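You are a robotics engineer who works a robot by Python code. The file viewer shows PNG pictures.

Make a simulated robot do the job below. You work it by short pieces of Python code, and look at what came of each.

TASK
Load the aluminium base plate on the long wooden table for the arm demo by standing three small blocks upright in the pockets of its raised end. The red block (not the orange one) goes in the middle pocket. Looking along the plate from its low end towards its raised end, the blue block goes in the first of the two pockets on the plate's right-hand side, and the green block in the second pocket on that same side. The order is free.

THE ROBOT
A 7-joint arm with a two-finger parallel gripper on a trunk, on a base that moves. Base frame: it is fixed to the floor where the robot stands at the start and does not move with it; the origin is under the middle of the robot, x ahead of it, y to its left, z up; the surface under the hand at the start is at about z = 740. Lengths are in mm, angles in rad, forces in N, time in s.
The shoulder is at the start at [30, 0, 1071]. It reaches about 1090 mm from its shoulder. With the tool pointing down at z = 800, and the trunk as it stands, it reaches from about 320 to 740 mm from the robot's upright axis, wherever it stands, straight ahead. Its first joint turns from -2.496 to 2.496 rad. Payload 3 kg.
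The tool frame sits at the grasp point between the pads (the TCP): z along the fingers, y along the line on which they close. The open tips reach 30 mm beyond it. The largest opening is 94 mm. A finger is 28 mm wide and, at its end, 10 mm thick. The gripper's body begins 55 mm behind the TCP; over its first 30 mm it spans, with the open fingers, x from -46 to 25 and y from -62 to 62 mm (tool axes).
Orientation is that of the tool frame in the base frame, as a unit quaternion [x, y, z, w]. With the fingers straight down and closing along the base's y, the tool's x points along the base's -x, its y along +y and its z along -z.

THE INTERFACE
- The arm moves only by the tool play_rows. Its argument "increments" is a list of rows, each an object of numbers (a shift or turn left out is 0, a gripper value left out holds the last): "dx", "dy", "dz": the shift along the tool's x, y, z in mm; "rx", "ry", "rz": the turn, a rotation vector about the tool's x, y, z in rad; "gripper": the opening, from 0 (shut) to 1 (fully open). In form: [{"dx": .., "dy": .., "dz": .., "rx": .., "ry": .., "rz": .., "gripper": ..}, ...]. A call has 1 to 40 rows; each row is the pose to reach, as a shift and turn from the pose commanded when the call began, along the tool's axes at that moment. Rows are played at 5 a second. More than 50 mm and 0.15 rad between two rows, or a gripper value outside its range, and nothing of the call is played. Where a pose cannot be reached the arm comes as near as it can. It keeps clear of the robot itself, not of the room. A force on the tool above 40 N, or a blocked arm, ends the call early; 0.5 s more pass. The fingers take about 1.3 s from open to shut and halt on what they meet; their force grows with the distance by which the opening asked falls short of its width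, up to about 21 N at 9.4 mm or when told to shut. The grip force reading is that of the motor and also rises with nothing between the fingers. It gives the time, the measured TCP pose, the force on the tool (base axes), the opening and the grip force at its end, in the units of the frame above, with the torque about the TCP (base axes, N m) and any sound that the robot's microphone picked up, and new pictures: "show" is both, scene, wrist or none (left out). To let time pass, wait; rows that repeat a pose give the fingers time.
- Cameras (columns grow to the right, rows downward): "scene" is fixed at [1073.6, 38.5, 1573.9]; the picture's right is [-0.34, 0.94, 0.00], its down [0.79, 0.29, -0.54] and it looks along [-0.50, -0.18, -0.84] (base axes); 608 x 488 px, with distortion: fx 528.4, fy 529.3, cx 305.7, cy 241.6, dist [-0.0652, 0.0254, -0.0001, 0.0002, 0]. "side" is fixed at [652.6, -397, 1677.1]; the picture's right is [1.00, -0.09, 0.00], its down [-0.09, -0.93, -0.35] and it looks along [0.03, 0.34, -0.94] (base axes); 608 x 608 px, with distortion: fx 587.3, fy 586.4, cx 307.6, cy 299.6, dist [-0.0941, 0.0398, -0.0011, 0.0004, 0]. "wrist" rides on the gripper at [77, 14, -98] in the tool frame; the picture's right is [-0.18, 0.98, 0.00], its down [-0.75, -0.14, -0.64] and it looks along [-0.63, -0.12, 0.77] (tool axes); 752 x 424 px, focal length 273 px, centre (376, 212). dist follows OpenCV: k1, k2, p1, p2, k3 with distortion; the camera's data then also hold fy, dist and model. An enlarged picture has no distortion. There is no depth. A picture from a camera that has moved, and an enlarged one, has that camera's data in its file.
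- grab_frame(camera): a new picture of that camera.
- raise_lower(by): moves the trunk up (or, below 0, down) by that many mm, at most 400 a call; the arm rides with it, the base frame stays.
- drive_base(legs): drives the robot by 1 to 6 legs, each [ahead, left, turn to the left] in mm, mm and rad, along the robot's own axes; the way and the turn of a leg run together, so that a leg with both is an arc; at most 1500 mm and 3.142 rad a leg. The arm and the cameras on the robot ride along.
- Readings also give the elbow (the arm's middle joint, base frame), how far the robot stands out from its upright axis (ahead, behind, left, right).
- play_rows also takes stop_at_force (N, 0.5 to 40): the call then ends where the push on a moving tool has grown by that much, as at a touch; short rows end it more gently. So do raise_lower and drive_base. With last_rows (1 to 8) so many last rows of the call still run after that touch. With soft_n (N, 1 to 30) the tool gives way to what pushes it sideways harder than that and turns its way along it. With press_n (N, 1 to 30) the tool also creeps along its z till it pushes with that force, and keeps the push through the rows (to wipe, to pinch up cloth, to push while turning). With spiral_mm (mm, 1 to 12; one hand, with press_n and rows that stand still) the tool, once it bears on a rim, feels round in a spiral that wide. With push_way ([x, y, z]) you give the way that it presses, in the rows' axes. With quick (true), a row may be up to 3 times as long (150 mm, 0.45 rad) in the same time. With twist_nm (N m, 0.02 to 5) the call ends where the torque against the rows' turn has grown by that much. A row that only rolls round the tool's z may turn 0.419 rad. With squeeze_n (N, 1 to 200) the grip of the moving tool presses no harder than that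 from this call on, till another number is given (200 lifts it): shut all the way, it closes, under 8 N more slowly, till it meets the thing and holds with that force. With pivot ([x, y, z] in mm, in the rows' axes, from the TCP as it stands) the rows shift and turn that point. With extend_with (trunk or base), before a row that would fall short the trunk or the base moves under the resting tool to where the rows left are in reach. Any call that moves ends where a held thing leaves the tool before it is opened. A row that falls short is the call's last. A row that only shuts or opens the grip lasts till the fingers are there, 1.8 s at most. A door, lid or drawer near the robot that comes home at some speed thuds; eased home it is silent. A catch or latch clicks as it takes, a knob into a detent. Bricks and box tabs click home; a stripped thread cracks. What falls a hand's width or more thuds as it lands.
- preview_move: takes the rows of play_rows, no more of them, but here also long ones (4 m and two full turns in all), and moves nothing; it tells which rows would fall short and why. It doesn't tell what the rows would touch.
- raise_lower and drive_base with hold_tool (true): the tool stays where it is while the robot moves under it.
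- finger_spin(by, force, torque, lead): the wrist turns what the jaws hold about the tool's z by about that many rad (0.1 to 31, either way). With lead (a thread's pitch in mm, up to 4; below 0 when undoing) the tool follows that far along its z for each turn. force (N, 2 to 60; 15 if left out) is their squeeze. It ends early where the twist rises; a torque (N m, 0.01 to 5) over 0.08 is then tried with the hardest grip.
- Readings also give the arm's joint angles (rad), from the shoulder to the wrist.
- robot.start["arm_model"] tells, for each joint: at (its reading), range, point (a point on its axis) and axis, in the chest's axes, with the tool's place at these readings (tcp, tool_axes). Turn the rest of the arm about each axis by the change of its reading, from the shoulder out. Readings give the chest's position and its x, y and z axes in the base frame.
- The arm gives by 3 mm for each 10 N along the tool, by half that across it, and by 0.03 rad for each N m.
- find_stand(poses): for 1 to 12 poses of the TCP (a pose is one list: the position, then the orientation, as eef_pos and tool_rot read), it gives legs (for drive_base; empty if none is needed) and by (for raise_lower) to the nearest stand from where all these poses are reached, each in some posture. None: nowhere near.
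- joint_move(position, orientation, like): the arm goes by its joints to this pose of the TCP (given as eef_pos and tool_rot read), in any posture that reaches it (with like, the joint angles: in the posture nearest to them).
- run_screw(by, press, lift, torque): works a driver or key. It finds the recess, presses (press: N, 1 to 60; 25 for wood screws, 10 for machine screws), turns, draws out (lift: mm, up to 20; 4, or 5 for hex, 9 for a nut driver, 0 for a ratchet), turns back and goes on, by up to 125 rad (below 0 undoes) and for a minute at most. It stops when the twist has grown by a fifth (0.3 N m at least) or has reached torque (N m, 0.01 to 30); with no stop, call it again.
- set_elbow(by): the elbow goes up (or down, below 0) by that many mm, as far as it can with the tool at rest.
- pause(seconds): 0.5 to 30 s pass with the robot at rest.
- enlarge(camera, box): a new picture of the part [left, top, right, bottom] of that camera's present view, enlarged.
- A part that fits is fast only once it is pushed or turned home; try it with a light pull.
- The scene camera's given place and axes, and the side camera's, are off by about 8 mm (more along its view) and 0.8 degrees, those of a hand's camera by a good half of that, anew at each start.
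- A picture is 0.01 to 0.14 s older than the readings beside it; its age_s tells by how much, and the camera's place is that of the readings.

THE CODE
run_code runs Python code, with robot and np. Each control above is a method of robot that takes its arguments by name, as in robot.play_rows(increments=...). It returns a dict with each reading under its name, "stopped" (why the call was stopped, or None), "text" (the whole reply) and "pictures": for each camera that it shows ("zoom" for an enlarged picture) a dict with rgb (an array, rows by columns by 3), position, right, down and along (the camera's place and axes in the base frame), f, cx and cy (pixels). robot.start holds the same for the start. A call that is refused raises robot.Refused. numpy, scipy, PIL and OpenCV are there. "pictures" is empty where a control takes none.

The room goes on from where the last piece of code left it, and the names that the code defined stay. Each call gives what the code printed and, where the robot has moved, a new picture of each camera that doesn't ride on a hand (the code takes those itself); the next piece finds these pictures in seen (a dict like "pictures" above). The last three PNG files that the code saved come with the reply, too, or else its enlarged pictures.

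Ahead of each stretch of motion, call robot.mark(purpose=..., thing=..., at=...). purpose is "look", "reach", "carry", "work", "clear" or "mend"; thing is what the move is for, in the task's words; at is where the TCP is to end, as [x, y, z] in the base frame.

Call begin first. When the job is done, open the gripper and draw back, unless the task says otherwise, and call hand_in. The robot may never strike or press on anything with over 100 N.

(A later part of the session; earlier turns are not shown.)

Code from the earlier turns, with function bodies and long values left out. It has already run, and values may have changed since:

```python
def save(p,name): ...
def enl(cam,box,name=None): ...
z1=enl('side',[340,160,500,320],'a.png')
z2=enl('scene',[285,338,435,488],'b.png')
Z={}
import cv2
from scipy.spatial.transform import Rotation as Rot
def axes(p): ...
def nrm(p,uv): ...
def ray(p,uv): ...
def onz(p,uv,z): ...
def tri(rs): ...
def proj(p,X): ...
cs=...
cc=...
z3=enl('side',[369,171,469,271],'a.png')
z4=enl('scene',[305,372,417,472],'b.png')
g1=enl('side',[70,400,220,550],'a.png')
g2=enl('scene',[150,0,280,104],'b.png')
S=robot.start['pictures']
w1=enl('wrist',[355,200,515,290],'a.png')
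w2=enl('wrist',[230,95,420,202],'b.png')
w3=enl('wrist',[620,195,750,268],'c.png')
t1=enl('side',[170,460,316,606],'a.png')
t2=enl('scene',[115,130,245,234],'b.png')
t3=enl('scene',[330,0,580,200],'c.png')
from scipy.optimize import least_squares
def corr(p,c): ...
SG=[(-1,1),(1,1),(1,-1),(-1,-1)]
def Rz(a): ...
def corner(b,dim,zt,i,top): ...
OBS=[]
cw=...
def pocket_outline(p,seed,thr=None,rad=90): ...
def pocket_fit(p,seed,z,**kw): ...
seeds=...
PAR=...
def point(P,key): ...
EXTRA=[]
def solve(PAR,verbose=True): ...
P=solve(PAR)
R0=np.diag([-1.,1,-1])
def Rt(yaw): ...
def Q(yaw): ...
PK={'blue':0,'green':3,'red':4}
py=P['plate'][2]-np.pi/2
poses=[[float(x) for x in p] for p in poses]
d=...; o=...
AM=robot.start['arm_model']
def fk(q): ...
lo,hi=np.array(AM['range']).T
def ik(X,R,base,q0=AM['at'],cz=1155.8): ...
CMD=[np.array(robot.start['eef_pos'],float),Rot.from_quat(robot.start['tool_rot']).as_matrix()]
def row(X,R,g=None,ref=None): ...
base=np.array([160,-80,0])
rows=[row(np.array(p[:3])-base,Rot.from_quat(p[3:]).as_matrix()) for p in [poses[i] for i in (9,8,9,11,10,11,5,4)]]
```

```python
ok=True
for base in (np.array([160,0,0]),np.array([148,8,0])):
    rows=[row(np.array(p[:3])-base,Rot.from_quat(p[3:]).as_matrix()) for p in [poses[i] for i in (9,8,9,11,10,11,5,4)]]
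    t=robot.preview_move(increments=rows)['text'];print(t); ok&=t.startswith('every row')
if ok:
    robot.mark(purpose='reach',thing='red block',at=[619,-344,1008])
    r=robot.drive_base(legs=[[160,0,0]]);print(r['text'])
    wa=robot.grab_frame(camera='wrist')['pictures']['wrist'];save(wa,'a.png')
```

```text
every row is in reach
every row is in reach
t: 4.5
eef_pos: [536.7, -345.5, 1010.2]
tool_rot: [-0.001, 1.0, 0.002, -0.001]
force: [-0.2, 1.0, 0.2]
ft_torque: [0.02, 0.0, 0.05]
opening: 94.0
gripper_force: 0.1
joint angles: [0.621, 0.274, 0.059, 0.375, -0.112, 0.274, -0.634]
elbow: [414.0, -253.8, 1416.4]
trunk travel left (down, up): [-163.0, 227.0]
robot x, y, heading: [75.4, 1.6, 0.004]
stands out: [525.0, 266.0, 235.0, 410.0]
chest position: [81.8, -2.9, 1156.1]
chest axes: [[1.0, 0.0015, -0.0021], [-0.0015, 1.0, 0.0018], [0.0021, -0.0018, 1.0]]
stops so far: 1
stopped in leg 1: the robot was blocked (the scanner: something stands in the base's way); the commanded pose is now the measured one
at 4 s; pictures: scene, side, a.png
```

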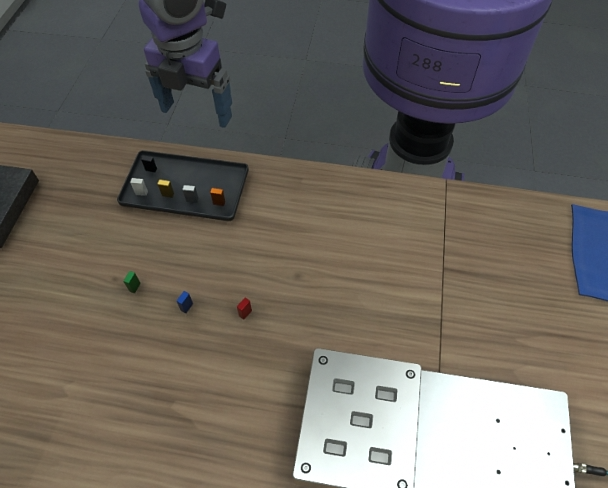

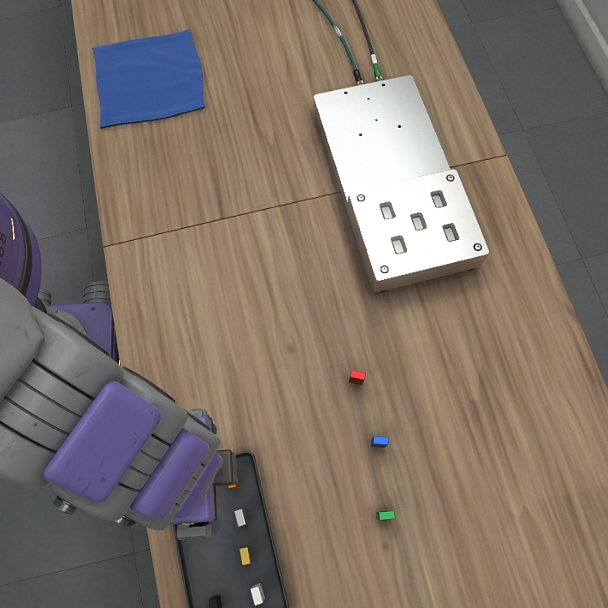

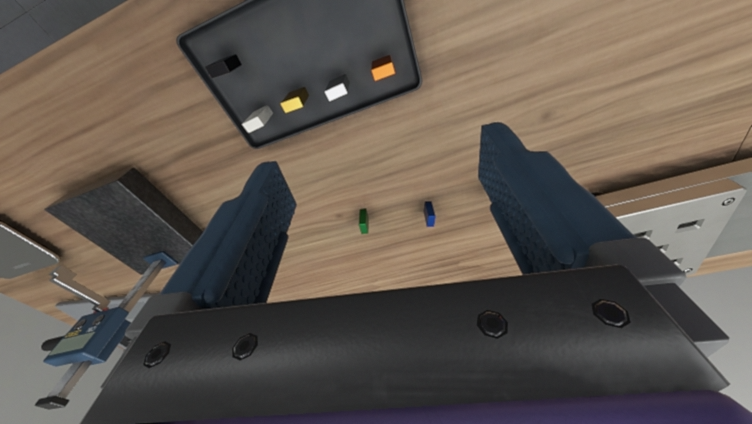

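```python
CMD=[np.array(r['eef_pos'],float),Rot.from_quat(r['tool_rot']).as_matrix()]
ra=r
for i in (10,11,4,5):
    p=poses[i]
    print(i,np.array(p[:3]),robot.preview_move(increments=[row(p[:3],Rot.from_quat(p[3:]).as_matrix())])['text'])
def reach(z,ang,yaw):
    a,b=680,900
    while b-a>4:
        m=(a+b)/2
        t=robot.preview_move(increments=[row([75.4+m*np.cos(ang),1.6+m*np.sin(ang),z],Rt(yaw))])['text']
        if t.startswith('every'):a=m
        else:b=m
    return a
for z in (790,850,900,950,1000,1050,1100): print(z,reach(z,-.5,0),reach(z,.06,py))
```

```text
10 [864.33  47.55 845.  ] would fall short: row 1 (row 1: joint 2 at its end (1 is at the shoulder); short by 49.0 mm and 0.122 rad; no clear posture reaches the last pose from here; it does with the base 100.0 mm ahead and 0.0 to the left; it does with the tool turned by [0.209, -0.157, 0.0] rad about the base axes; with extend_with the robot looks for a place from which the rows are in reach)
11 [864.33  47.55 920.  ] would fall short: row 1 (row 1: the arm can't take that pose from this posture; short by 36.0 mm and 0.087 rad; no clear posture reaches the last pose from here; it does with the base 100.0 mm ahead and 0.0 to the left; it does with the tool turned by [0.209, -0.157, 0.0] rad about the base axes; with extend_with the robot looks for a place from which the rows are in reach)
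4 [ 756.03 -404.74  790.  ] would fall short: row 1 (row 1: joint 2 at its end (1 is at the shoulder); short by 59.0 mm and 0.017 rad; no clear posture reaches the last pose from here; it does with the base 100.0 mm ahead and 0.0 to the left; it does with the tool turned by [-0.192, -0.192, 0.0] rad about the base axes; with extend_with the robot looks for a place from which the rows are in reach)
5 [ 756.03 -404.74  890.  ] would fall short: row 1 (row 1: the arm can't take that pose from this posture; short by 34.0 mm and 0.0 rad; no clear posture reaches the last pose from here; it does with the base 100.0 mm ahead and 0.0 to the left; it does with the tool turned by [0.0, -0.262, 0.0] rad about the base axes; with extend_with the robot looks for a place from which the rows are in reach)
790 745.3125 745.3125
850 759.0625 759.0625
900 765.9375 765.9375
950 765.9375 765.9375
1000 765.9375 765.9375
1050 762.5 762.5
1100 755.625 755.625
at 4 s; pictures: scene, side
```

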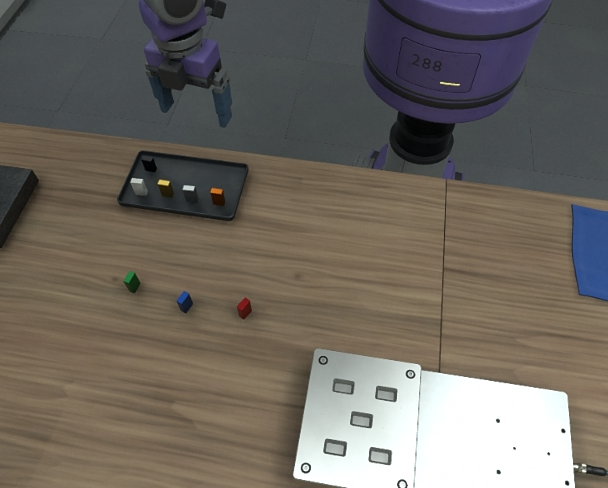

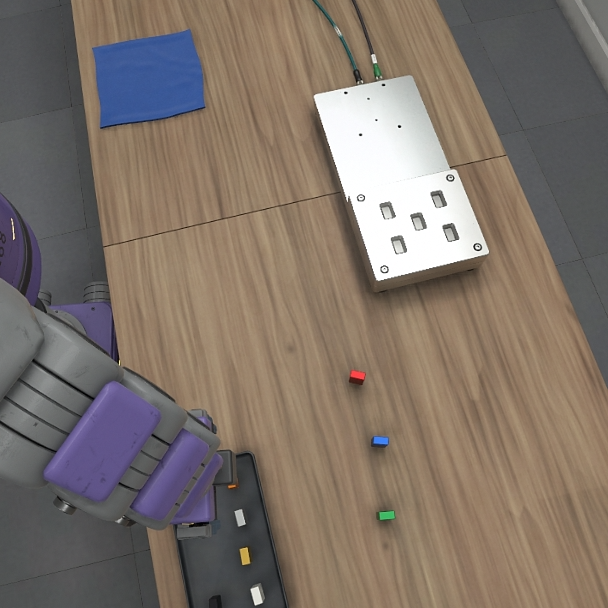

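```python
def RL(yaw,lean): # lean>0: fingers point towards the yaw direction (away from the camera's side)
    return Rz(yaw)@Rot.from_rotvec([0,-lean,0]).as_matrix()@R0
B0=np.array([75.4,1.6,0])
def margin(X,R,dz=0):
    u=np.array(X)-B0;u[2]=0;u/=np.linalg.norm(u)
    a,b=-64,128
    while b-a>3:
        m=(a+b)/2
        t=robot.preview_move(increments=[row(np.array(X)+u*m+[0,0,dz],R)])['text']
        if t.startswith('every'):a=m
        else:b=m
    return a
pa=P['plate'][2]
for n,y0,y1 in [('red',P['red'][2]+np.pi/2,pa),('blue',P['blue'][2],py),('green',P['green'][2],py),('blue',P['blue'][2]-np.pi/2,pa),('green',P['green'][2]-np.pi/2,pa)]:
    for lean in (.3,.45):
        Ra,Rb=RL(y0,lean),RL(y1,lean)
        Xa=np.array([*P[n][:2],767])-28*Ra[:,2]; Xb=point(P,('pock',PK[n]))+[0,0,8]-28*Rb[:,2]
        print(n,round(y0,2),round(y1,2),lean,'trunk0',margin(Xa,Ra),margin(Xb,Rb),'trunk-100',margin(Xa,Ra,100),margin(Xb,Rb,100))
```

```text
red 1.25 0.16 0.3 trunk0 50.0 44.0 trunk-100 71.0 56.0
red 1.25 0.16 0.45 trunk0 41.0 74.0 trunk-100 65.0 89.0
blue -0.17 -1.41 0.3 trunk0 71.0 14.0 trunk-100 92.0 23.0
blue -0.17 -1.41 0.45 trunk0 101.0 8.0 trunk-100 125.0 20.0
green -0.01 -1.41 0.3 trunk0 14.0 14.0 trunk-100 35.0 26.0
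green -0.01 -1.41 0.45 trunk0 38.0 11.0 trunk-100 62.0 26.0
blue -1.74 0.16 0.3 trunk0 11.0 89.0 trunk-100 32.0 101.0
blue -1.74 0.16 0.45 trunk0 11.0 122.0 trunk-100 32.0 125.0
green -1.58 0.16 0.3 trunk0 -13.0 83.0 trunk-100 8.0 95.0
green -1.58 0.16 0.45 trunk0 -4.0 116.0 trunk-100 20.0 125.0
at 4 s; pictures: scene, side
```

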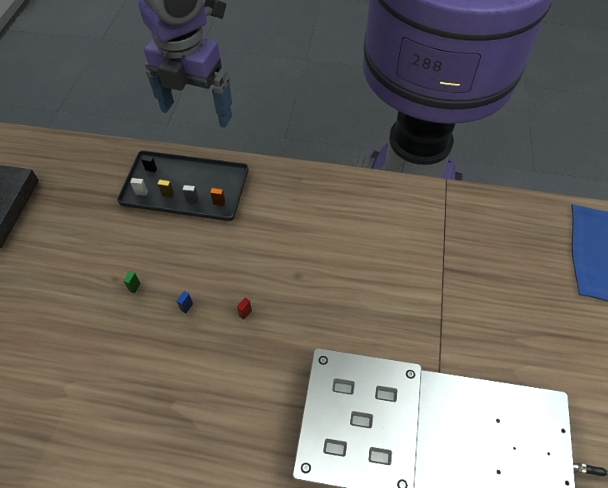

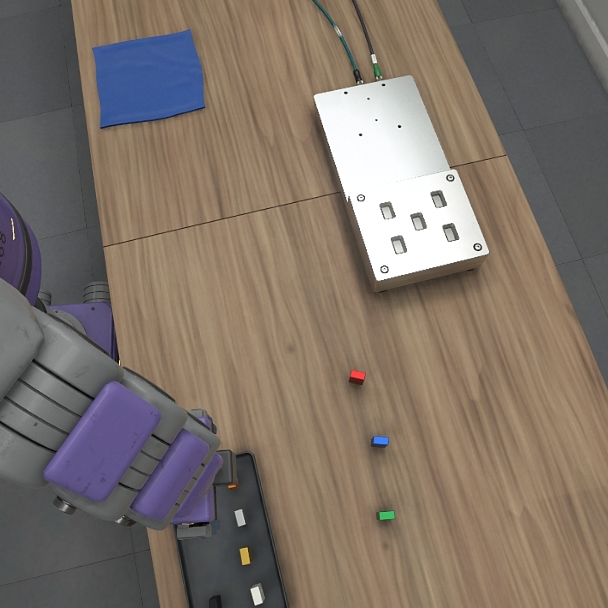

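```python
wa1=enl('wrist',[335,183,460,253],'a.png')
wa2=enl('wrist',[592,185,752,280],'b.png')
wa3=enl('wrist',[235,45,405,141],'c.png')
print(ra['eef_pos'],wa1['position'])
```

```text
[536.7, -345.5, 1010.2] [ 459.5 -329.4 1108.6]
at 4 s; pictures: a.png, b.png, c.png
```

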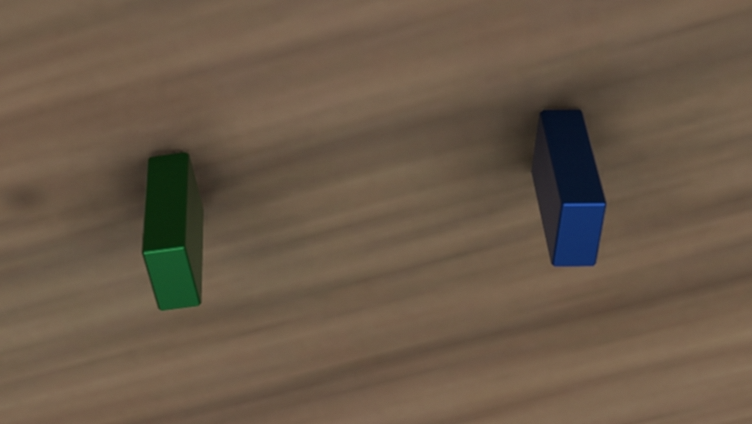

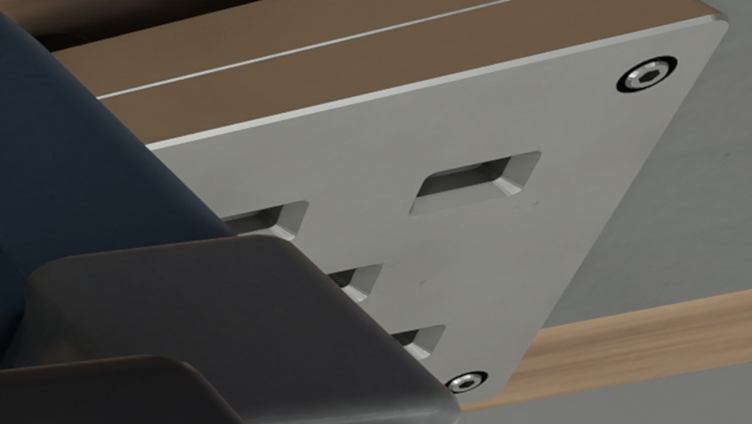

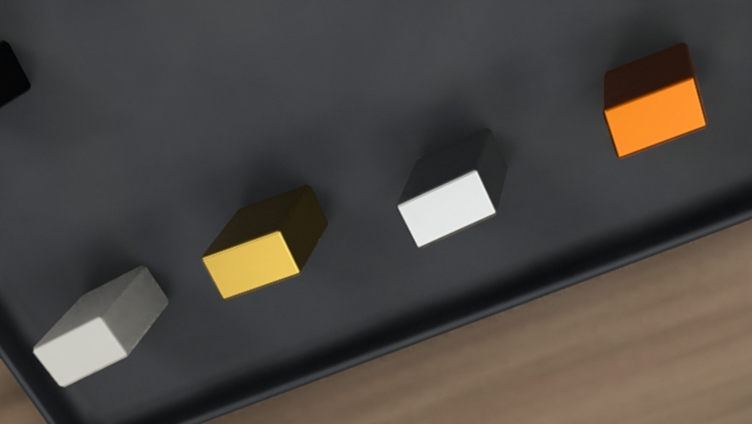

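```python
def addblk(pic,n,top=None,bot=None,s=1.2,cam='wrist'):
    for i,uv in (top or {}).items(): OBS.append((cam,pic,('blk',n,i,1),np.array(uv,float),s))
    for i,uv in (bot or {}).items(): OBS.append((cam,pic,('blk',n,i,0),np.array(uv,float),2*s))
def diagx(q):
    q=np.c_[np.array(q,float),np.ones(4)];x=np.cross(np.cross(q[0],q[2]),np.cross(q[1],q[3]));return x[:2]/x[2]
addblk(wa1,'green',{0:(186,246),1:(202,305),2:(158,311),3:(142,251)},{3:(149,156),0:(188,151)},1.5)
addblk(wa1,'blue',{0:(606,203),1:(596,266),2:(552,266),3:(562,203)},{3:(541,110),0:(581,109)},1.5)
OBS.append(('wrist',wa2,('screw',0),(646.5,74.5),1.5));OBS.append(('wrist',wa2,('screw',1),(466,382.5),1.5))
OBS.append(('wrist',wa2,('pock',0),diagx([(425,177),(544,149),(520,193),(408,216)]),2))
for nm,q in [('or',[(603,110),(694,77),(707,126),(618,158)]),('gr',[(397,206),(477,169),(497,212),(418,248)]),('ye',[(202,258),(281,231),(301,272),(223,299)])]:
    OBS.append(('wrist',wa3,('tray',nm),diagx(q),1.))
LOG=[(robot.start,S['wrist']),(ra,wa)]
robot.mark(purpose='reach',thing='red block',at=[537,-345,910])
r=robot.raise_lower(by=-100);print(r['text'])
wb=robot.grab_frame(camera='wrist')['pictures']['wrist'];save(wb,'a.png');LOG.append((r,wb))
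```

```text
t: 6.2
eef_pos: [538.0, -345.3, 909.8]
tool_rot: [-0.001, 1.0, 0.002, -0.001]
force: [-0.1, 1.0, 0.0]
ft_torque: [-0.04, 0.02, 0.0]
opening: 94.0
gripper_force: 0.0
joint angles: [0.627, 0.272, 0.054, 0.375, -0.101, 0.274, -0.637]
elbow: [412.9, -253.3, 1322.4]
trunk travel left (down, up): [-63.0, 327.0]
robot x, y, heading: [75.4, 1.6, 0.004]
stands out: [525.0, 266.0, 235.0, 410.0]
chest position: [81.3, -2.3, 1055.7]
chest axes: [[1.0, 0.0015, -0.0021], [-0.0015, 1.0, 0.0019], [0.0021, -0.0019, 1.0]]
stops so far: 1
at 6 s; pictures: scene, side, a.png
```

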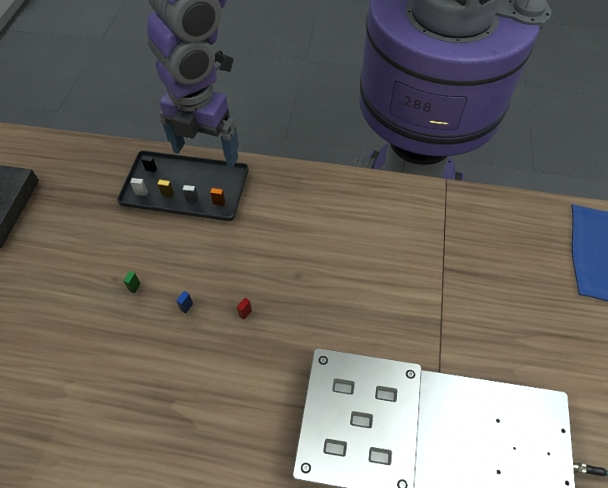

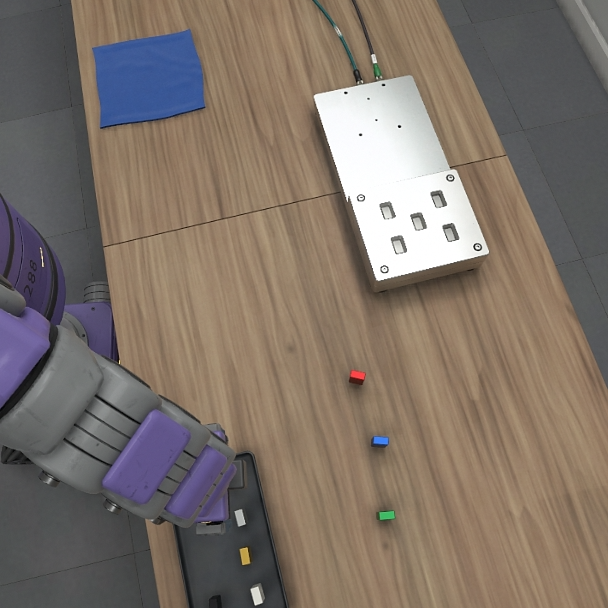

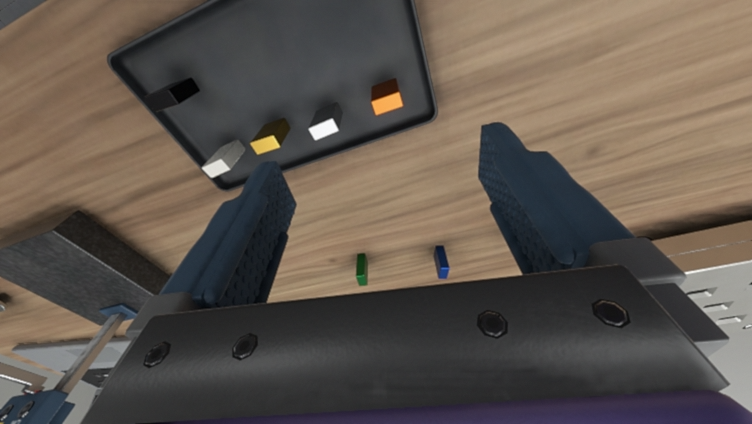

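```python
wb1=enl('wrist',[340,230,465,300],'a.png')
wb3=enl('wrist',[235,65,415,166],'b.png')
gb=enl('scene',[150,95,255,179],'c.png')
print(wb['position'])
```

```text
[ 459.3 -329.3 1009.3]
at 6 s; pictures: a.png, b.png, c.png
```

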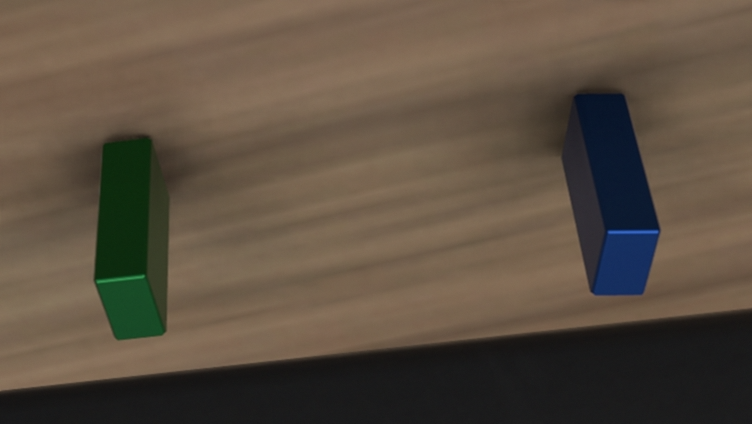

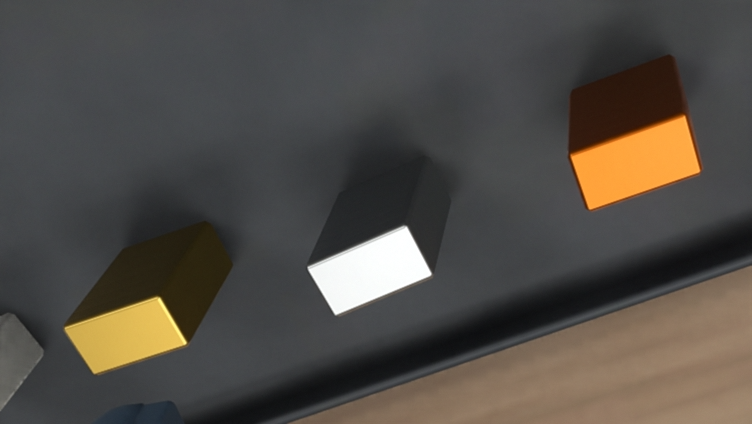

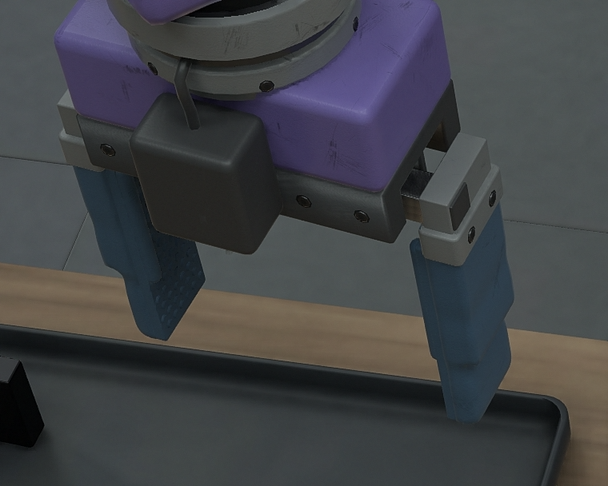

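```python
fl=enl('wrist',[185,150,345,240],'a.png')
fr=enl('wrist',[425,112,585,202],'b.png')
for p in (fl,fr): print(p['f'],p['cx'],p['cy'])
for rr,pp in LOG:
    Rm=Rot.from_quat(rr['tool_rot']).as_matrix();print(Rm.T@(pp['position']-rr['eef_pos']));print(np.array2string(Rm.T@axes(pp),precision=4))
```

```text
1284.8 897.7 291.9
1284.8 -230.3 470.5
[  77.5    14.7  -100.59]
[[-0.1849 -0.7534 -0.6309]
 [ 0.9827 -0.1398 -0.1212]
 [ 0.003  -0.6426  0.7663]]
[ 77.36  16.65 -98.18]
[[-0.1847 -0.7527 -0.6318]
 [ 0.9828 -0.1401 -0.1204]
 [ 0.0022 -0.6432  0.7657]]
[ 78.87  16.56 -99.28]
[[-0.1844 -0.7532 -0.6314]
 [ 0.9828 -0.1395 -0.1205]
 [ 0.0028 -0.6428  0.7661]]
at 6 s; pictures: a.png, b.png
```

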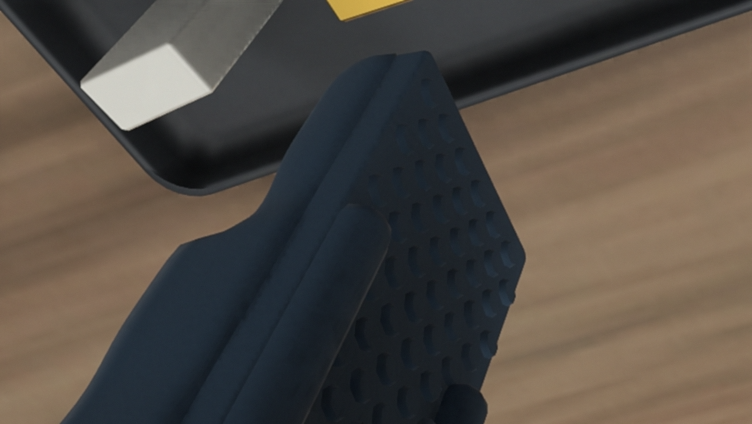

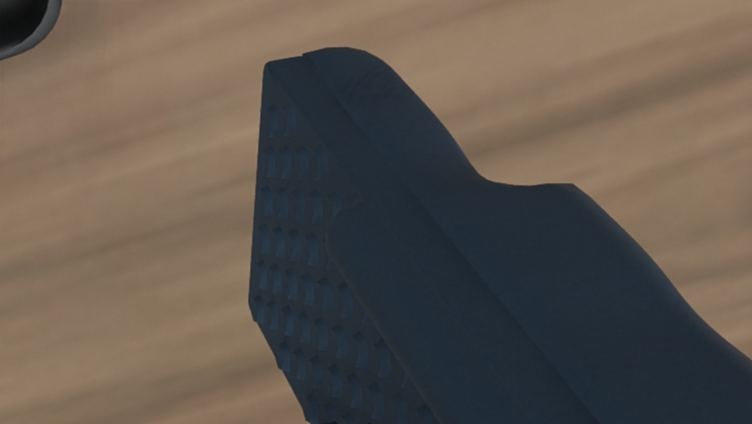

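```python
addblk(wb1,'green',{0:(147,275),1:(166,335),2:(116,341),3:(94,280)},{3:(104,142),0:(151,136)},1.5)
addblk(wb1,'blue',{0:(660,231),1:(644,295),2:(591,295),3:(606,231)},{3:(575,94),0:(624,92)},1.5)
for nm,q in [('or',[(568,153),(686,113),(703,174),(588,212)]),('gr',[(306,266),(407,224),(434,276),(335,317)]),('ye',[(63,327),(160,295),(189,345),(94,376)])]:
    OBS.append(('wrist',wb3,('tray',nm),diagx(q),1.))
RTC=Rot.from_matrix([Rot.from_quat(rr['tool_rot']).as_matrix().T@axes(pp) for rr,pp in LOG]).mean().as_matrix()
TTC=np.array([77.3,14.4,-98.4])
def toolpose(p):
    Rm=Rot.from_matrix(axes(p)@RTC.T).as_matrix();return np.array(p['position'])-Rm@TTC,Rm
def addtip(cam,pic,tp,sx,sy,uv,s=2.5): OBS.append((cam,pic,('tool','tip',tp[0],tp[1],np.array([sx,sy,1])),np.array(uv,float),s))
tb=toolpose(wb);t0=toolpose(S['wrist'])
addtip('wrist',fl,tb,1,-1,(430,51));addtip('wrist',fl,tb,-1,-1,(527,260));addtip('wrist',fr,tb,1,1,(264,62));addtip('wrist',fr,tb,-1,1,(248,307))
addtip('scene',gb,tb,-1,-1,(165,342));addtip('scene',gb,tb,1,-1,(206,283));addtip('scene',gb,tb,-1,1,(446,418))
addtip('scene',g2,t0,-1,-1,(180,385));addtip('scene',g2,t0,1,-1,(214,341));addtip('scene',g2,t0,-1,1,(417,443))
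P['tip']=np.array([13,47.5,28.]);P['dzs']=np.array([0.])
_point=point
def point(P,key):
    X=_point(P,key)
    if key[0]=='screw': X=X+[0,0,P['dzs'][0]]
    return X
for nm,ps in (('pose0',(w1,w2,w3)),('poseA',(wa1,wa2,wa3)),('poseB',(wb1,wb3))):
    P[nm]=np.zeros(6)
    for p in ps:p['pose']=nm
EXTRA.append(lambda P:[(P['tip'][1]-47.5)/.7])
P=solve(P)
print(t0[0],toolpose(wa)[0],tb[0])
```

```text
rms 0.7619218507929145
scene [  0.0041   0.006    0.0097  -4.7109  -5.8501 -15.2142] [0.002 0.002 0.002 2.188 2.595 3.545]
side [-0.0045 -0.0107 -0.0033  0.902  -6.6995  7.2913] [0.002 0.003 0.002 2.765 2.35  3.096]
wrist [ 0.0021  0.0028  0.0006 -1.6135  0.9602 11.76  ] [0.002 0.002 0.002 0.32  1.659 1.927]
red [ 740.6148 -194.9678   -0.3225] [0.964 0.779 0.008]
blue [ 763.9389 -297.7441   -0.1736] [0.958 0.677 0.007]
green [ 759.7178 -405.016    -0.01  ] [0.932 0.714 0.007]
dim [22.1245 11.3011 39.3423] [0.129 0.101 0.281]
zt [741.7943] [2.739]
plate [867.7403  46.8913   0.1643 807.6504] [1.589 1.545 0.003 2.719]
sc [79.4511 67.3781] [0.316 0.283]
pk [44.9064 32.2128] [0.19  0.155]
ztray [786.0338] [2.687]
or [ 537.8954 -336.1929] [0.459 0.354]
gr [ 548.7814 -390.4061] [0.475 0.431]
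ye [ 552.8638 -443.1556] [0.515 0.573]
tip [13.8018 47.9944 27.0433] [0.153 0.257 2.54 ]
dzs [-1.2061] [0.366]
pose0 [ 0.      0.0009 -0.0007  0.2096 -0.0275 -0.0848] [0.001 0.001 0.001 0.389 0.432 0.408]
poseA [ 0.0005  0.0006 -0.0002  0.0322 -0.     -0.0157] [0.001 0.001 0.001 0.366 0.427 0.362]
poseB [ 0.0002 -0.0006 -0.0001 -0.1406 -0.1087 -0.0368] [0.001 0.001 0.001 0.378 0.404 0.384]
out wrist ('blk', 'red', 0, 1) [2.55 0.53]
out scene ('screw', 0) [2.5  3.24]
out scene ('screw', 1) [1.65 3.92]
out scene ('pock', 1) [-0.98 -3.58]
[ 458.45 -343.56 1010.36] [ 536.69 -343.22 1010.03] [ 536.43 -343.14  910.68]
at 6 s; pictures: none, as the robot has not moved
```

```python
pz1=enl('side',[402,204,436,238],'a.png')
pz2=enl('scene',[343,405,379,434],'b.png')
```

```text
at 6 s; pictures: a.png, b.png
```

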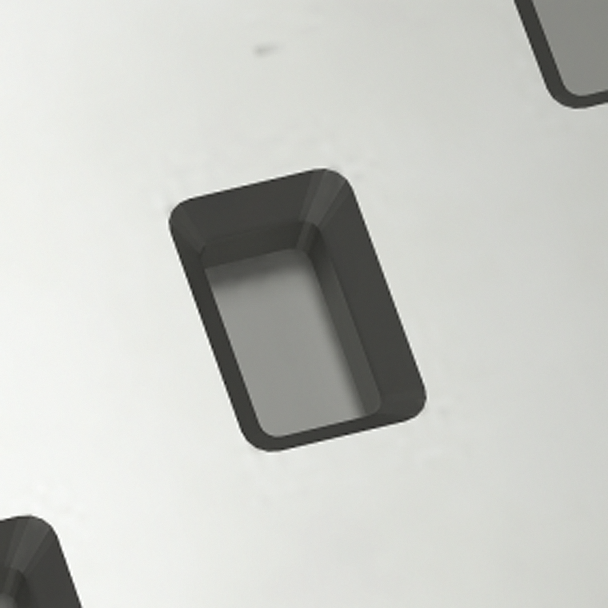

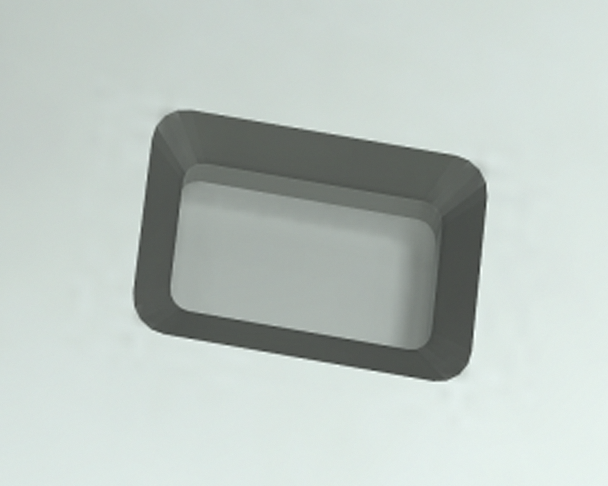

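```python
zp=P['plate'][3];c=point(P,('pock',4));Rp=Rz(P['plate'][2])
def loc(pic,cam,uv,d): return (Rp.T@(onz(corr(pic,P[cam]),uv,zp-d)-c))[:2]
print('outer',loc(pz2,'scene',(320,131),0),loc(pz2,'scene',(300,357),0),loc(pz2,'scene',(142,220),0),loc(pz2,'scene',(479,270),0),loc(pz1,'side',(255,183),0),loc(pz1,'side',(340,436),0))
for d in (3,4,5,6,10,12,14):
    print(d,'inner',loc(pz2,'scene',(315,182),d),loc(pz2,'scene',(300,330),d),loc(pz2,'scene',(177,235),d),loc(pz2,'scene',(436,280),d),loc(pz1,'side',(255,231),d),loc(pz1,'side',(325,426),d),'floor',loc(pz2,'scene',(312,200),d),loc(pz1,'side',(255,258),d))
```

```text
outer [-10.71   0.31] [10.48  0.83] [  0.48 -15.44] [-0.38 16.65] [ 0.01 16.27] [ -0.57 -15.84]
3 inner [-6.67  0.56] [7.27 0.73] [  0.52 -11.86] [ 0.45 12.95] [-0.86 11.98] [ -0.82 -12.94] floor [-4.94  0.47] [-1.89  8.77]
4 inner [-6.94  0.62] [7.01 0.79] [  0.25 -11.81] [ 0.19 13.03] [-0.54 12.45] [ -0.49 -12.51] floor [-5.21  0.53] [-1.57  9.24]
5 inner [-7.21  0.68] [6.76 0.85] [ -0.01 -11.77] [-0.07 13.1 ] [-0.21 12.91] [ -0.17 -12.07] floor [-5.48  0.59] [-1.25  9.7 ]
6 inner [-7.48  0.74] [6.51 0.91] [ -0.27 -11.73] [-0.33 13.18] [ 0.11 13.38] [  0.16 -11.63] floor [-5.75  0.65] [-0.93 10.16]
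10 inner [-8.57  0.97] [5.5  1.14] [ -1.31 -11.55] [-1.38 13.48] [ 1.41 15.26] [ 1.45 -9.87] floor [-6.82  0.88] [ 0.36 12.02]
12 inner [-9.11  1.09] [4.99 1.26] [ -1.84 -11.47] [-1.9  13.63] [ 2.05 16.19] [ 2.1  -8.99] floor [-7.36  1.  ] [ 1.01 12.95]
14 inner [-9.65  1.21] [4.48 1.38] [ -2.36 -11.38] [-2.42 13.78] [ 2.7  17.13] [ 2.74 -8.11] floor [-7.9   1.12] [ 1.65 13.88]
at 6 s; pictures: none, as the robot has not moved
```

```python
from scipy.interpolate import BSpline
from scipy.spatial.transform import Slerp
def wpic(name=None):
    p=robot.grab_frame(camera='wrist')['pictures']['wrist']
    if name: save(p,name)
    return p
def path(ctrl,R1,start,g0=None,g1=None,step=38,rot=(0,1),gs=(0,1),nmin=3):
    x0,r0=start; C=np.array([x0]+[np.array(c,float) for c in ctrl]);k=min(2,len(C)-1)
    sp=BSpline(np.r_[[0]*k,np.linspace(0,1,len(C)-k+1),[1]*k],C,k)
    D=sp(np.linspace(0,1,600));s=np.r_[0,np.cumsum(np.linalg.norm(np.diff(D,axis=0),axis=1))]+np.arange(600)*1e-9
    sl=Slerp([0,1],Rot.from_matrix([r0,R1]))
    def ease(t,a=.25):
        t=np.clip(t,0,1);v=1/(1-a)
        return np.where(t<a,v*t*t/(2*a),np.where(t>1-a,1-v*(1-t)**2/(2*a),v*(t-a/2)))
    for n in range(nmin,41):
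        t=np.arange(n+1)/n; X=np.stack([np.interp(ease(t)*s[-1],s,D[:,i]) for i in range(3)],1)
        Rs=sl(np.clip(ease((t-rot[0])/(rot[1]-rot[0])),0,1))
        if np.linalg.norm(np.diff(X,axis=0),axis=1).max()<=step and (Rs[:-1].inv()*Rs[1:]).magnitude().max()<=.135:break
    G=[None]*(n+1) if g1 is None else g0+(g1-g0)*np.clip((t-gs[0])/(gs[1]-gs[0]),0,1)
    return [row(X[i],Rs[i].as_matrix(),G[i],start) for i in range(1,n+1)],X
LEAN=.3
YAW={'red':np.pi/2,'blue':0,'green':0}
def grasp(n):
    R=RL(P[n][2]+YAW[n],LEAN);return np.array([*P[n][:2],P['zt'][0]+30])-19.5*R[:,2],R
q=corr(fl,P['wrist'])
for uv in [(350,205),(390,235),(450,385),(487,400)]:
    o,d=ray(q,uv);o=tb[1].T@(o-tb[0]);d=tb[1].T@d;print('rail',o+d*(-47.5-o[1])/d[1])
Xg,Rg=grasp('red');pre=Xg+[0,0,45]
rows,X=path([pre+[-10,-8,60],pre],Rg,toolpose(wpic()),1,.55,rot=(0,.92))
t=robot.preview_move(increments=rows)['text'];print(len(rows),t,pre)
if t.startswith('every'):
    robot.mark(purpose='reach',thing='red block',at=[float(x) for x in Xg])
    r=robot.play_rows(increments=rows);print(r['text'])
    wc=wpic('a.png');LOG.append((r,wc));tp=toolpose(wc);print(tp[0],1000*Rot.from_matrix(tp[1]@Rg.T).as_rotvec())
```

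```text
rail [ 13.59 -47.5    0.35]
rail [  7.79 -47.5    3.53]
rail [ -8.15 -47.5    0.05]
rail [-14.68 -47.5    4.47]
14 every row is in reach [ 738.79 -200.43  835.42]
t: 10.1
eef_pos: [738.0, -201.3, 836.9]
tool_rot: [-0.578, 0.802, 0.086, 0.124]
force: [-0.4, -0.4, 0.1]
ft_torque: [0.02, 0.04, -0.01]
opening: 52.2
gripper_force: 0.0
joint angles: [0.164, 0.433, 0.199, 0.176, 0.206, 0.396, -1.88]
elbow: [542.3, -186.2, 1194.4]
joints allow a turn about the tool's z of: [4.887, -1.571]
trunk travel left (down, up): [-63.0, 327.0]
robot x, y, heading: [75.4, 1.6, 0.004]
stands out: [710.0, 266.0, 235.0, 329.0]
chest position: [81.2, -1.1, 1056.0]
chest axes: [[1.0, 0.0015, -0.0029], [-0.0015, 1.0, 0.001], [0.0029, -0.001, 1.0]]
stops so far: 1
[ 736.38 -198.94  836.55] [2.31 0.17 3.06]
at 10 s; pictures: scene, side, a.png
```

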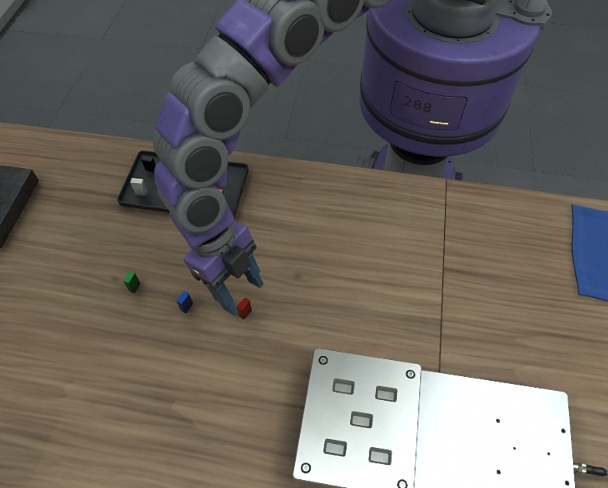

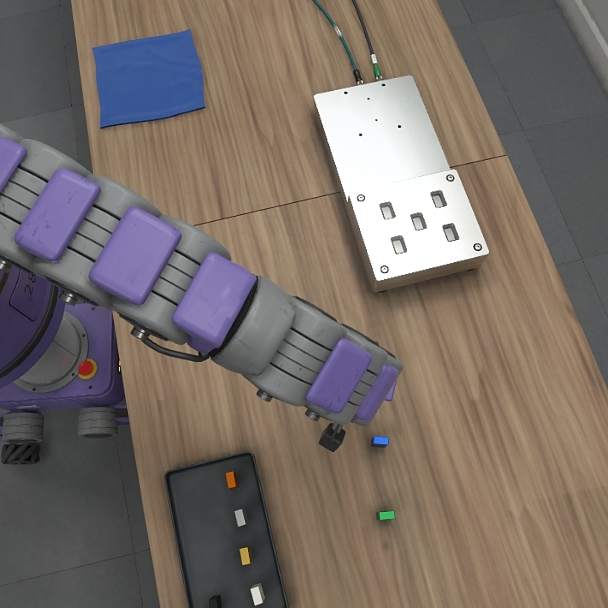

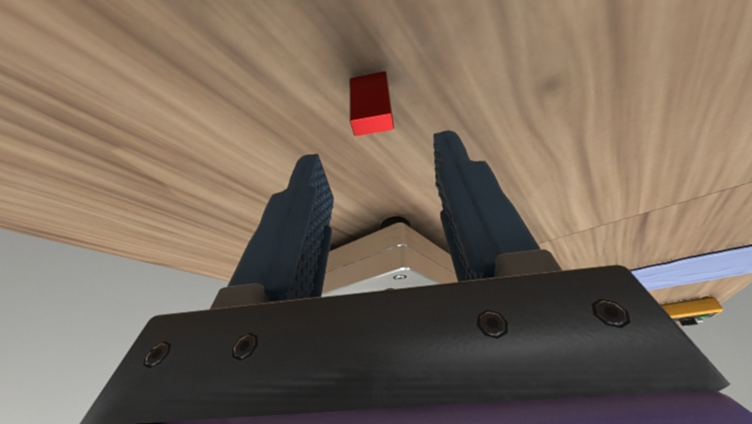

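```python
wc1=enl('wrist',[305,66,437,140],'a.png')
wc2=enl('wrist',[340,225,465,295],'b.png')
gc=enl('scene',[195,255,280,323],'c.png')
def pb(pic,n,cam='wrist'):
    q=corr(pic,P[cam]);print(n,'top',proj(q,[point(P,('blk',n,i,1)) for i in range(4)]).round(0).tolist(),'bot',proj(q,[point(P,('blk',n,i,0)) for i in range(4)]).round(0).tolist())
pb(wc1,'red');print(proj(corr(wc2,P['wrist']),point(P,('screw',3))))
tc=toolpose(wc)
print(proj(corr(gc,P['scene']),[tc[0]+tc[1]@np.array([sx*P['tip'][0],sy*(P['tip'][1]-47+26.1),P['tip'][2]]) for sy in(-1,1) for sx in (-1,1)]))
```

```text
red top [[493.0, 367.0], [272.0, 406.0], [243.0, 314.0], [477.0, 272.0]] bot [[462.0, 130.0], [269.0, 167.0], [243.0, 74.0], [447.0, 33.0]]
[[350.76 314.86]]
[[314.1  397.25]
 [232.08 348.96]
 [468.87 228.62]
 [386.26 184.56]]
at 10 s; pictures: a.png, b.png, c.png
```

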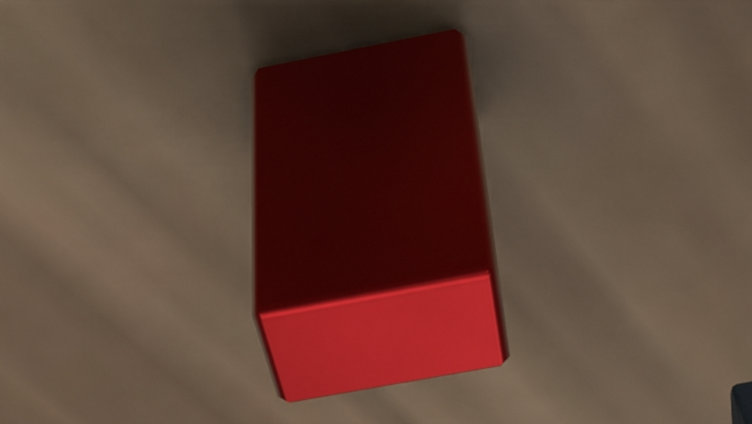

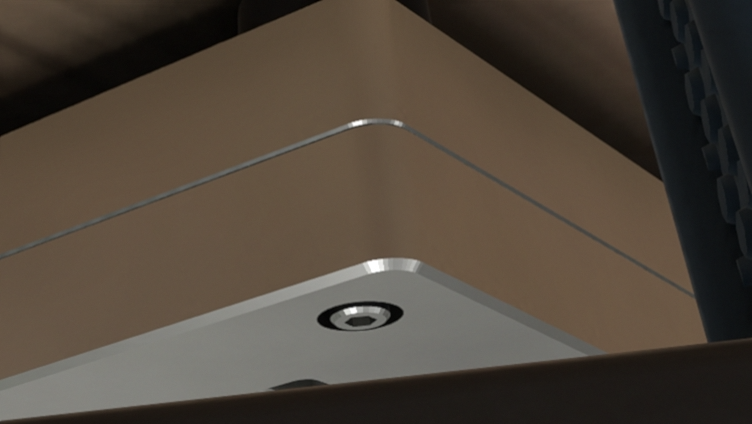

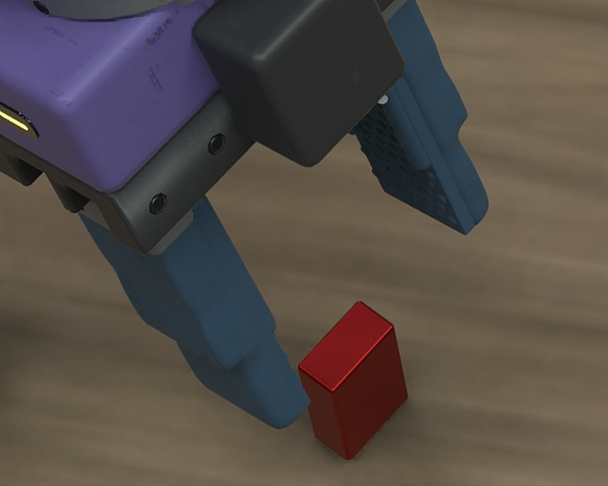

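```python
addblk(wc1,'red',{0:(510,363),1:(282,403),2:(254,312),3:(495,268)},{2:(255,68),3:(461,28)},2)
OBS.append(('wrist',wc2,('screw',3),(360.5,318),2.))
addblk(gc,'red',{0:(396,324),1:(333,392),2:(297,368),3:(359,300)},{1:(349,462),0:(409,398),2:(315,438)},1.5,'scene')
_point2=point
def point(P,key):
    if key[0]=='tip2': return key[1]+key[2]@np.array([key[3]*P['tip'][0],key[4]*(P['tip'][1]-47+key[5]/2),P['tip'][2]])
    return _point2(P,key)
for sx,sy,uv in [(-1,1,(466,237)),(1,1,(384,192)),(-1,-1,(312,404))]:
    OBS.append(('scene',gc,('tip2',tc[0],tc[1],sx,sy,52.),np.array(uv,float),3))
P['poseC']=np.zeros(6);wc1['pose']=wc2['pose']='poseC'
P=solve(P)
print(grasp('red')[0])
```

```text
rms 0.743097948860402
scene [  0.004    0.0048   0.0083  -4.0574  -7.4555 -10.8532] [0.002 0.002 0.001 1.889 2.127 1.482]
side [-0.0044 -0.0115 -0.0049  0.3576 -5.9864 10.3743] [0.002 0.003 0.002 2.705 2.104 1.575]
wrist [ 0.0018  0.0038 -0.0004 -1.7278  1.0722 12.1872] [0.002 0.002 0.001 0.284 1.297 1.396]
red [ 739.1254 -195.2673   -0.3197] [0.39  0.574 0.005]
blue [ 762.5484 -297.4832   -0.1712] [0.471 0.503 0.006]
green [ 758.5364 -404.2117   -0.0084] [0.557 0.462 0.006]
dim [22.133  11.2031 39.1519] [0.1   0.086 0.241]
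zt [743.3443] [2.135]
plate [865.2114  45.6068   0.166  808.8638] [0.611 1.047 0.002 2.061]
sc [79.0502 67.0204] [0.207 0.197]
pk [44.675  32.0486] [0.133 0.123]
ztray [787.314] [2.123]
or [ 537.73   -336.1457] [0.358 0.324]
gr [ 548.655  -390.0501] [0.396 0.364]
ye [ 552.8119 -442.5129] [0.447 0.442]
tip [13.715  47.7355 26.6193] [0.14  0.198 1.981]
dzs [-1.1653] [0.354]
pose0 [ 0.0001  0.001  -0.001   0.231   0.0181  0.0319] [0.001 0.001 0.001 0.385 0.429 0.393]
poseA [ 0.0009  0.0008 -0.0004  0.0555 -0.1063 -0.0884] [0.001 0.001 0.001 0.353 0.417 0.351]
poseB [-0.0001 -0.0003 -0.0004 -0.1389 -0.1306 -0.353 ] [0.001 0.001 0.001 0.368 0.387 0.346]
poseC [-0.0001 -0.0003  0.     -0.0609 -0.0293  0.3071] [0.002 0.002 0.002 0.36  0.429 0.434]
out wrist ('blk', 'red', 0, 1) [2.53 0.37]
out scene ('screw', 0) [2.54 3.18]
out scene ('screw', 1) [1.63 3.93]
out scene ('pock', 1) [-0.98 -3.58]
[ 737.31 -200.74  791.97]
at 10 s; pictures: none, as the robot has not moved
```

```python
def grasp(n):
    R=RL(P[n][2]+YAW[n],LEAN);return np.array([*P[n][:2],P['zt'][0]+30])-(P['tip'][2]-10.5)*R[:,2],R
def report(r,Xt,Rt_,name='a.png'):
    p=wpic(name);LOG.append((r,p));tp=toolpose(p)
    print(r['text']);print('cam pose',tp[0],'err',tp[0]-Xt,'mrad',1000*Rot.from_matrix(tp[1]@Rt_.T).as_rotvec());return p
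Xg,Rg=grasp('red')
rows,X=path([Xg],Rg,toolpose(wpic()),.55,.40,step=15)
r=robot.play_rows(increments=rows)
wd=report(r,Xg,Rg)
wd1=enl('wrist',[280,110,475,220],'b.png');pb(wd1,'red')
gd=enl('scene',[205,265,290,333],'c.png')
```

```text
t: 11.6
eef_pos: [739.3, -200.7, 786.1]
tool_rot: [-0.579, 0.801, 0.088, 0.12]
force: [0.0, -0.7, 0.1]
ft_torque: [0.0, -0.05, -0.02]
opening: 37.1
gripper_force: 0.1
joint angles: [0.162, 0.471, 0.197, 0.159, 0.255, 0.386, -1.911]
elbow: [553.1, -186.2, 1152.1]
joints allow a turn about the tool's z of: [4.887, -1.571]
trunk travel left (down, up): [-63.0, 327.0]
robot x, y, heading: [75.4, 1.6, 0.004]
stands out: [713.0, 266.0, 235.0, 329.0]
chest position: [81.3, -1.1, 1056.0]
chest axes: [[1.0, 0.0015, -0.003], [-0.0015, 1.0, 0.0011], [0.003, -0.0011, 1.0]]
stops so far: 1
cam pose [ 739.57 -200.84  788.25] err [ 1.94 -1.05 -0.49] mrad [-0.12  3.85  1.93]
red top [[508.0, 352.0], [324.0, 379.0], [303.0, 324.0], [501.0, 294.0]] bot [[471.0, 122.0], [315.0, 149.0], [297.0, 87.0], [463.0, 57.0]]
at 12 s; pictures: scene, side, a.png, b.png, c.png
```

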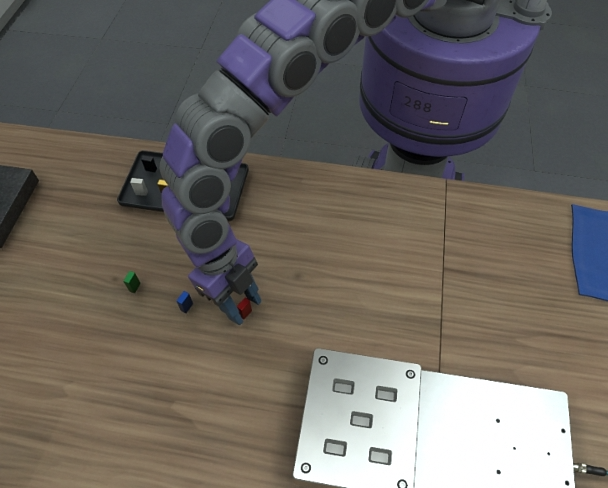

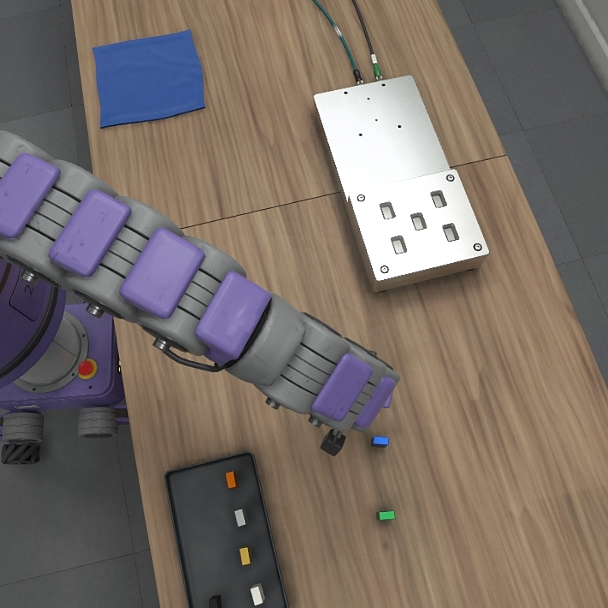

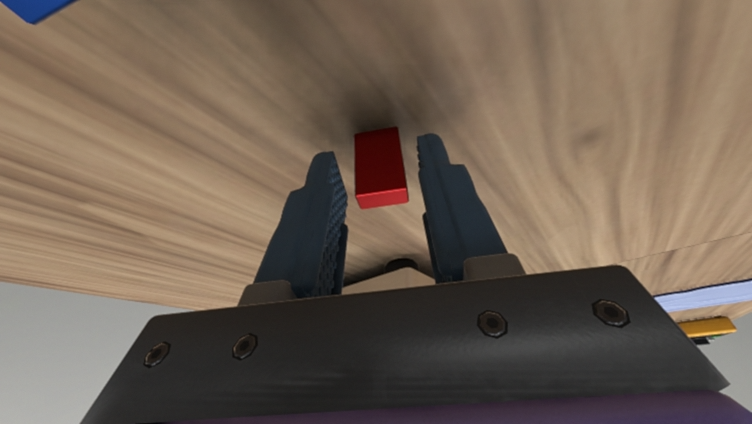

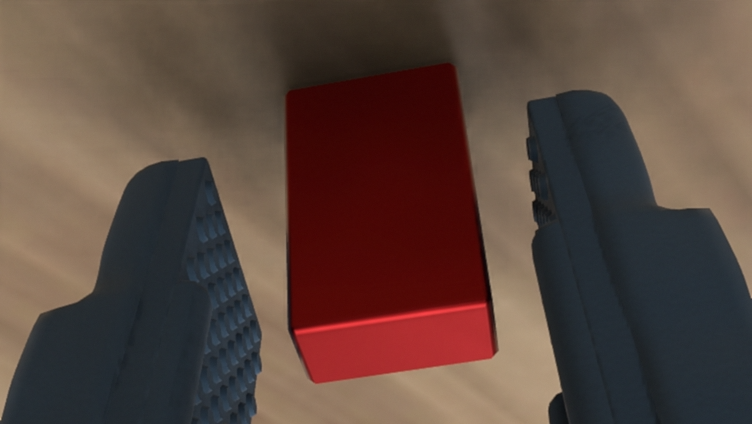

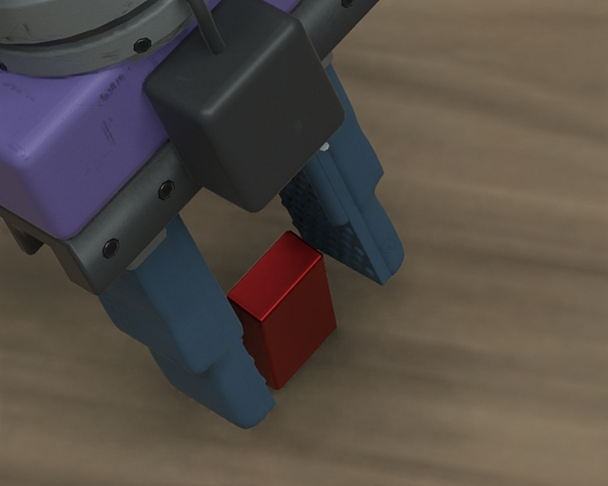

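```python
CMD=[np.array([739.6,-201.2,787.7]),toolpose(wd)[1]]
def play(rows,**kw):
    r=robot.play_rows(increments=rows,**kw);l=rows[-1]
    if r['stopped'] is None:
        CMD[0]=CMD[0]+CMD[1]@np.array([l.get(k,0) for k in('dx','dy','dz')]);CMD[1]=CMD[1]@Rot.from_rotvec([l.get(k,0) for k in('rx','ry','rz')]).as_matrix()
    else:
        print('STOPPED',r['stopped']);tp=toolpose(wpic());CMD[0]=(tp[0]+r['eef_pos'])/2;CMD[1]=tp[1]
    return r
r=play([dict(dy=1.,gripper=.3),dict(dy=1.,gripper=0.)])
we=report(r,*CMD)
we1=enl('wrist',[280,110,475,220],'b.png')
ge=enl('scene',[205,265,290,333],'c.png')
```

```text
t: 12.5
eef_pos: [739.2, -201.9, 788.1]
tool_rot: [-0.579, 0.802, 0.083, 0.119]
force: [0.2, 0.7, 2.0]
ft_torque: [0.03, 0.02, -0.02]
opening: 22.0
gripper_force: 21.0
joint angles: [0.162, 0.469, 0.197, 0.164, 0.248, 0.38, -1.911]
elbow: [552.0, -186.8, 1153.7]
joints allow a turn about the tool's z of: [4.887, -1.571]
trunk travel left (down, up): [-63.0, 327.0]
robot x, y, heading: [75.4, 1.6, 0.004]
stands out: [711.0, 266.0, 235.0, 328.0]
chest position: [81.3, -1.0, 1056.0]
chest axes: [[1.0, 0.0016, -0.0029], [-0.0015, 1.0, 0.001], [0.0029, -0.001, 1.0]]
stops so far: 1
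cam pose [ 738.24 -200.71  787.95] err [-0.41  0.18  0.24] mrad [-7.02 -3.29  0.7 ]
at 13 s; pictures: scene, side, a.png, b.png, c.png
```

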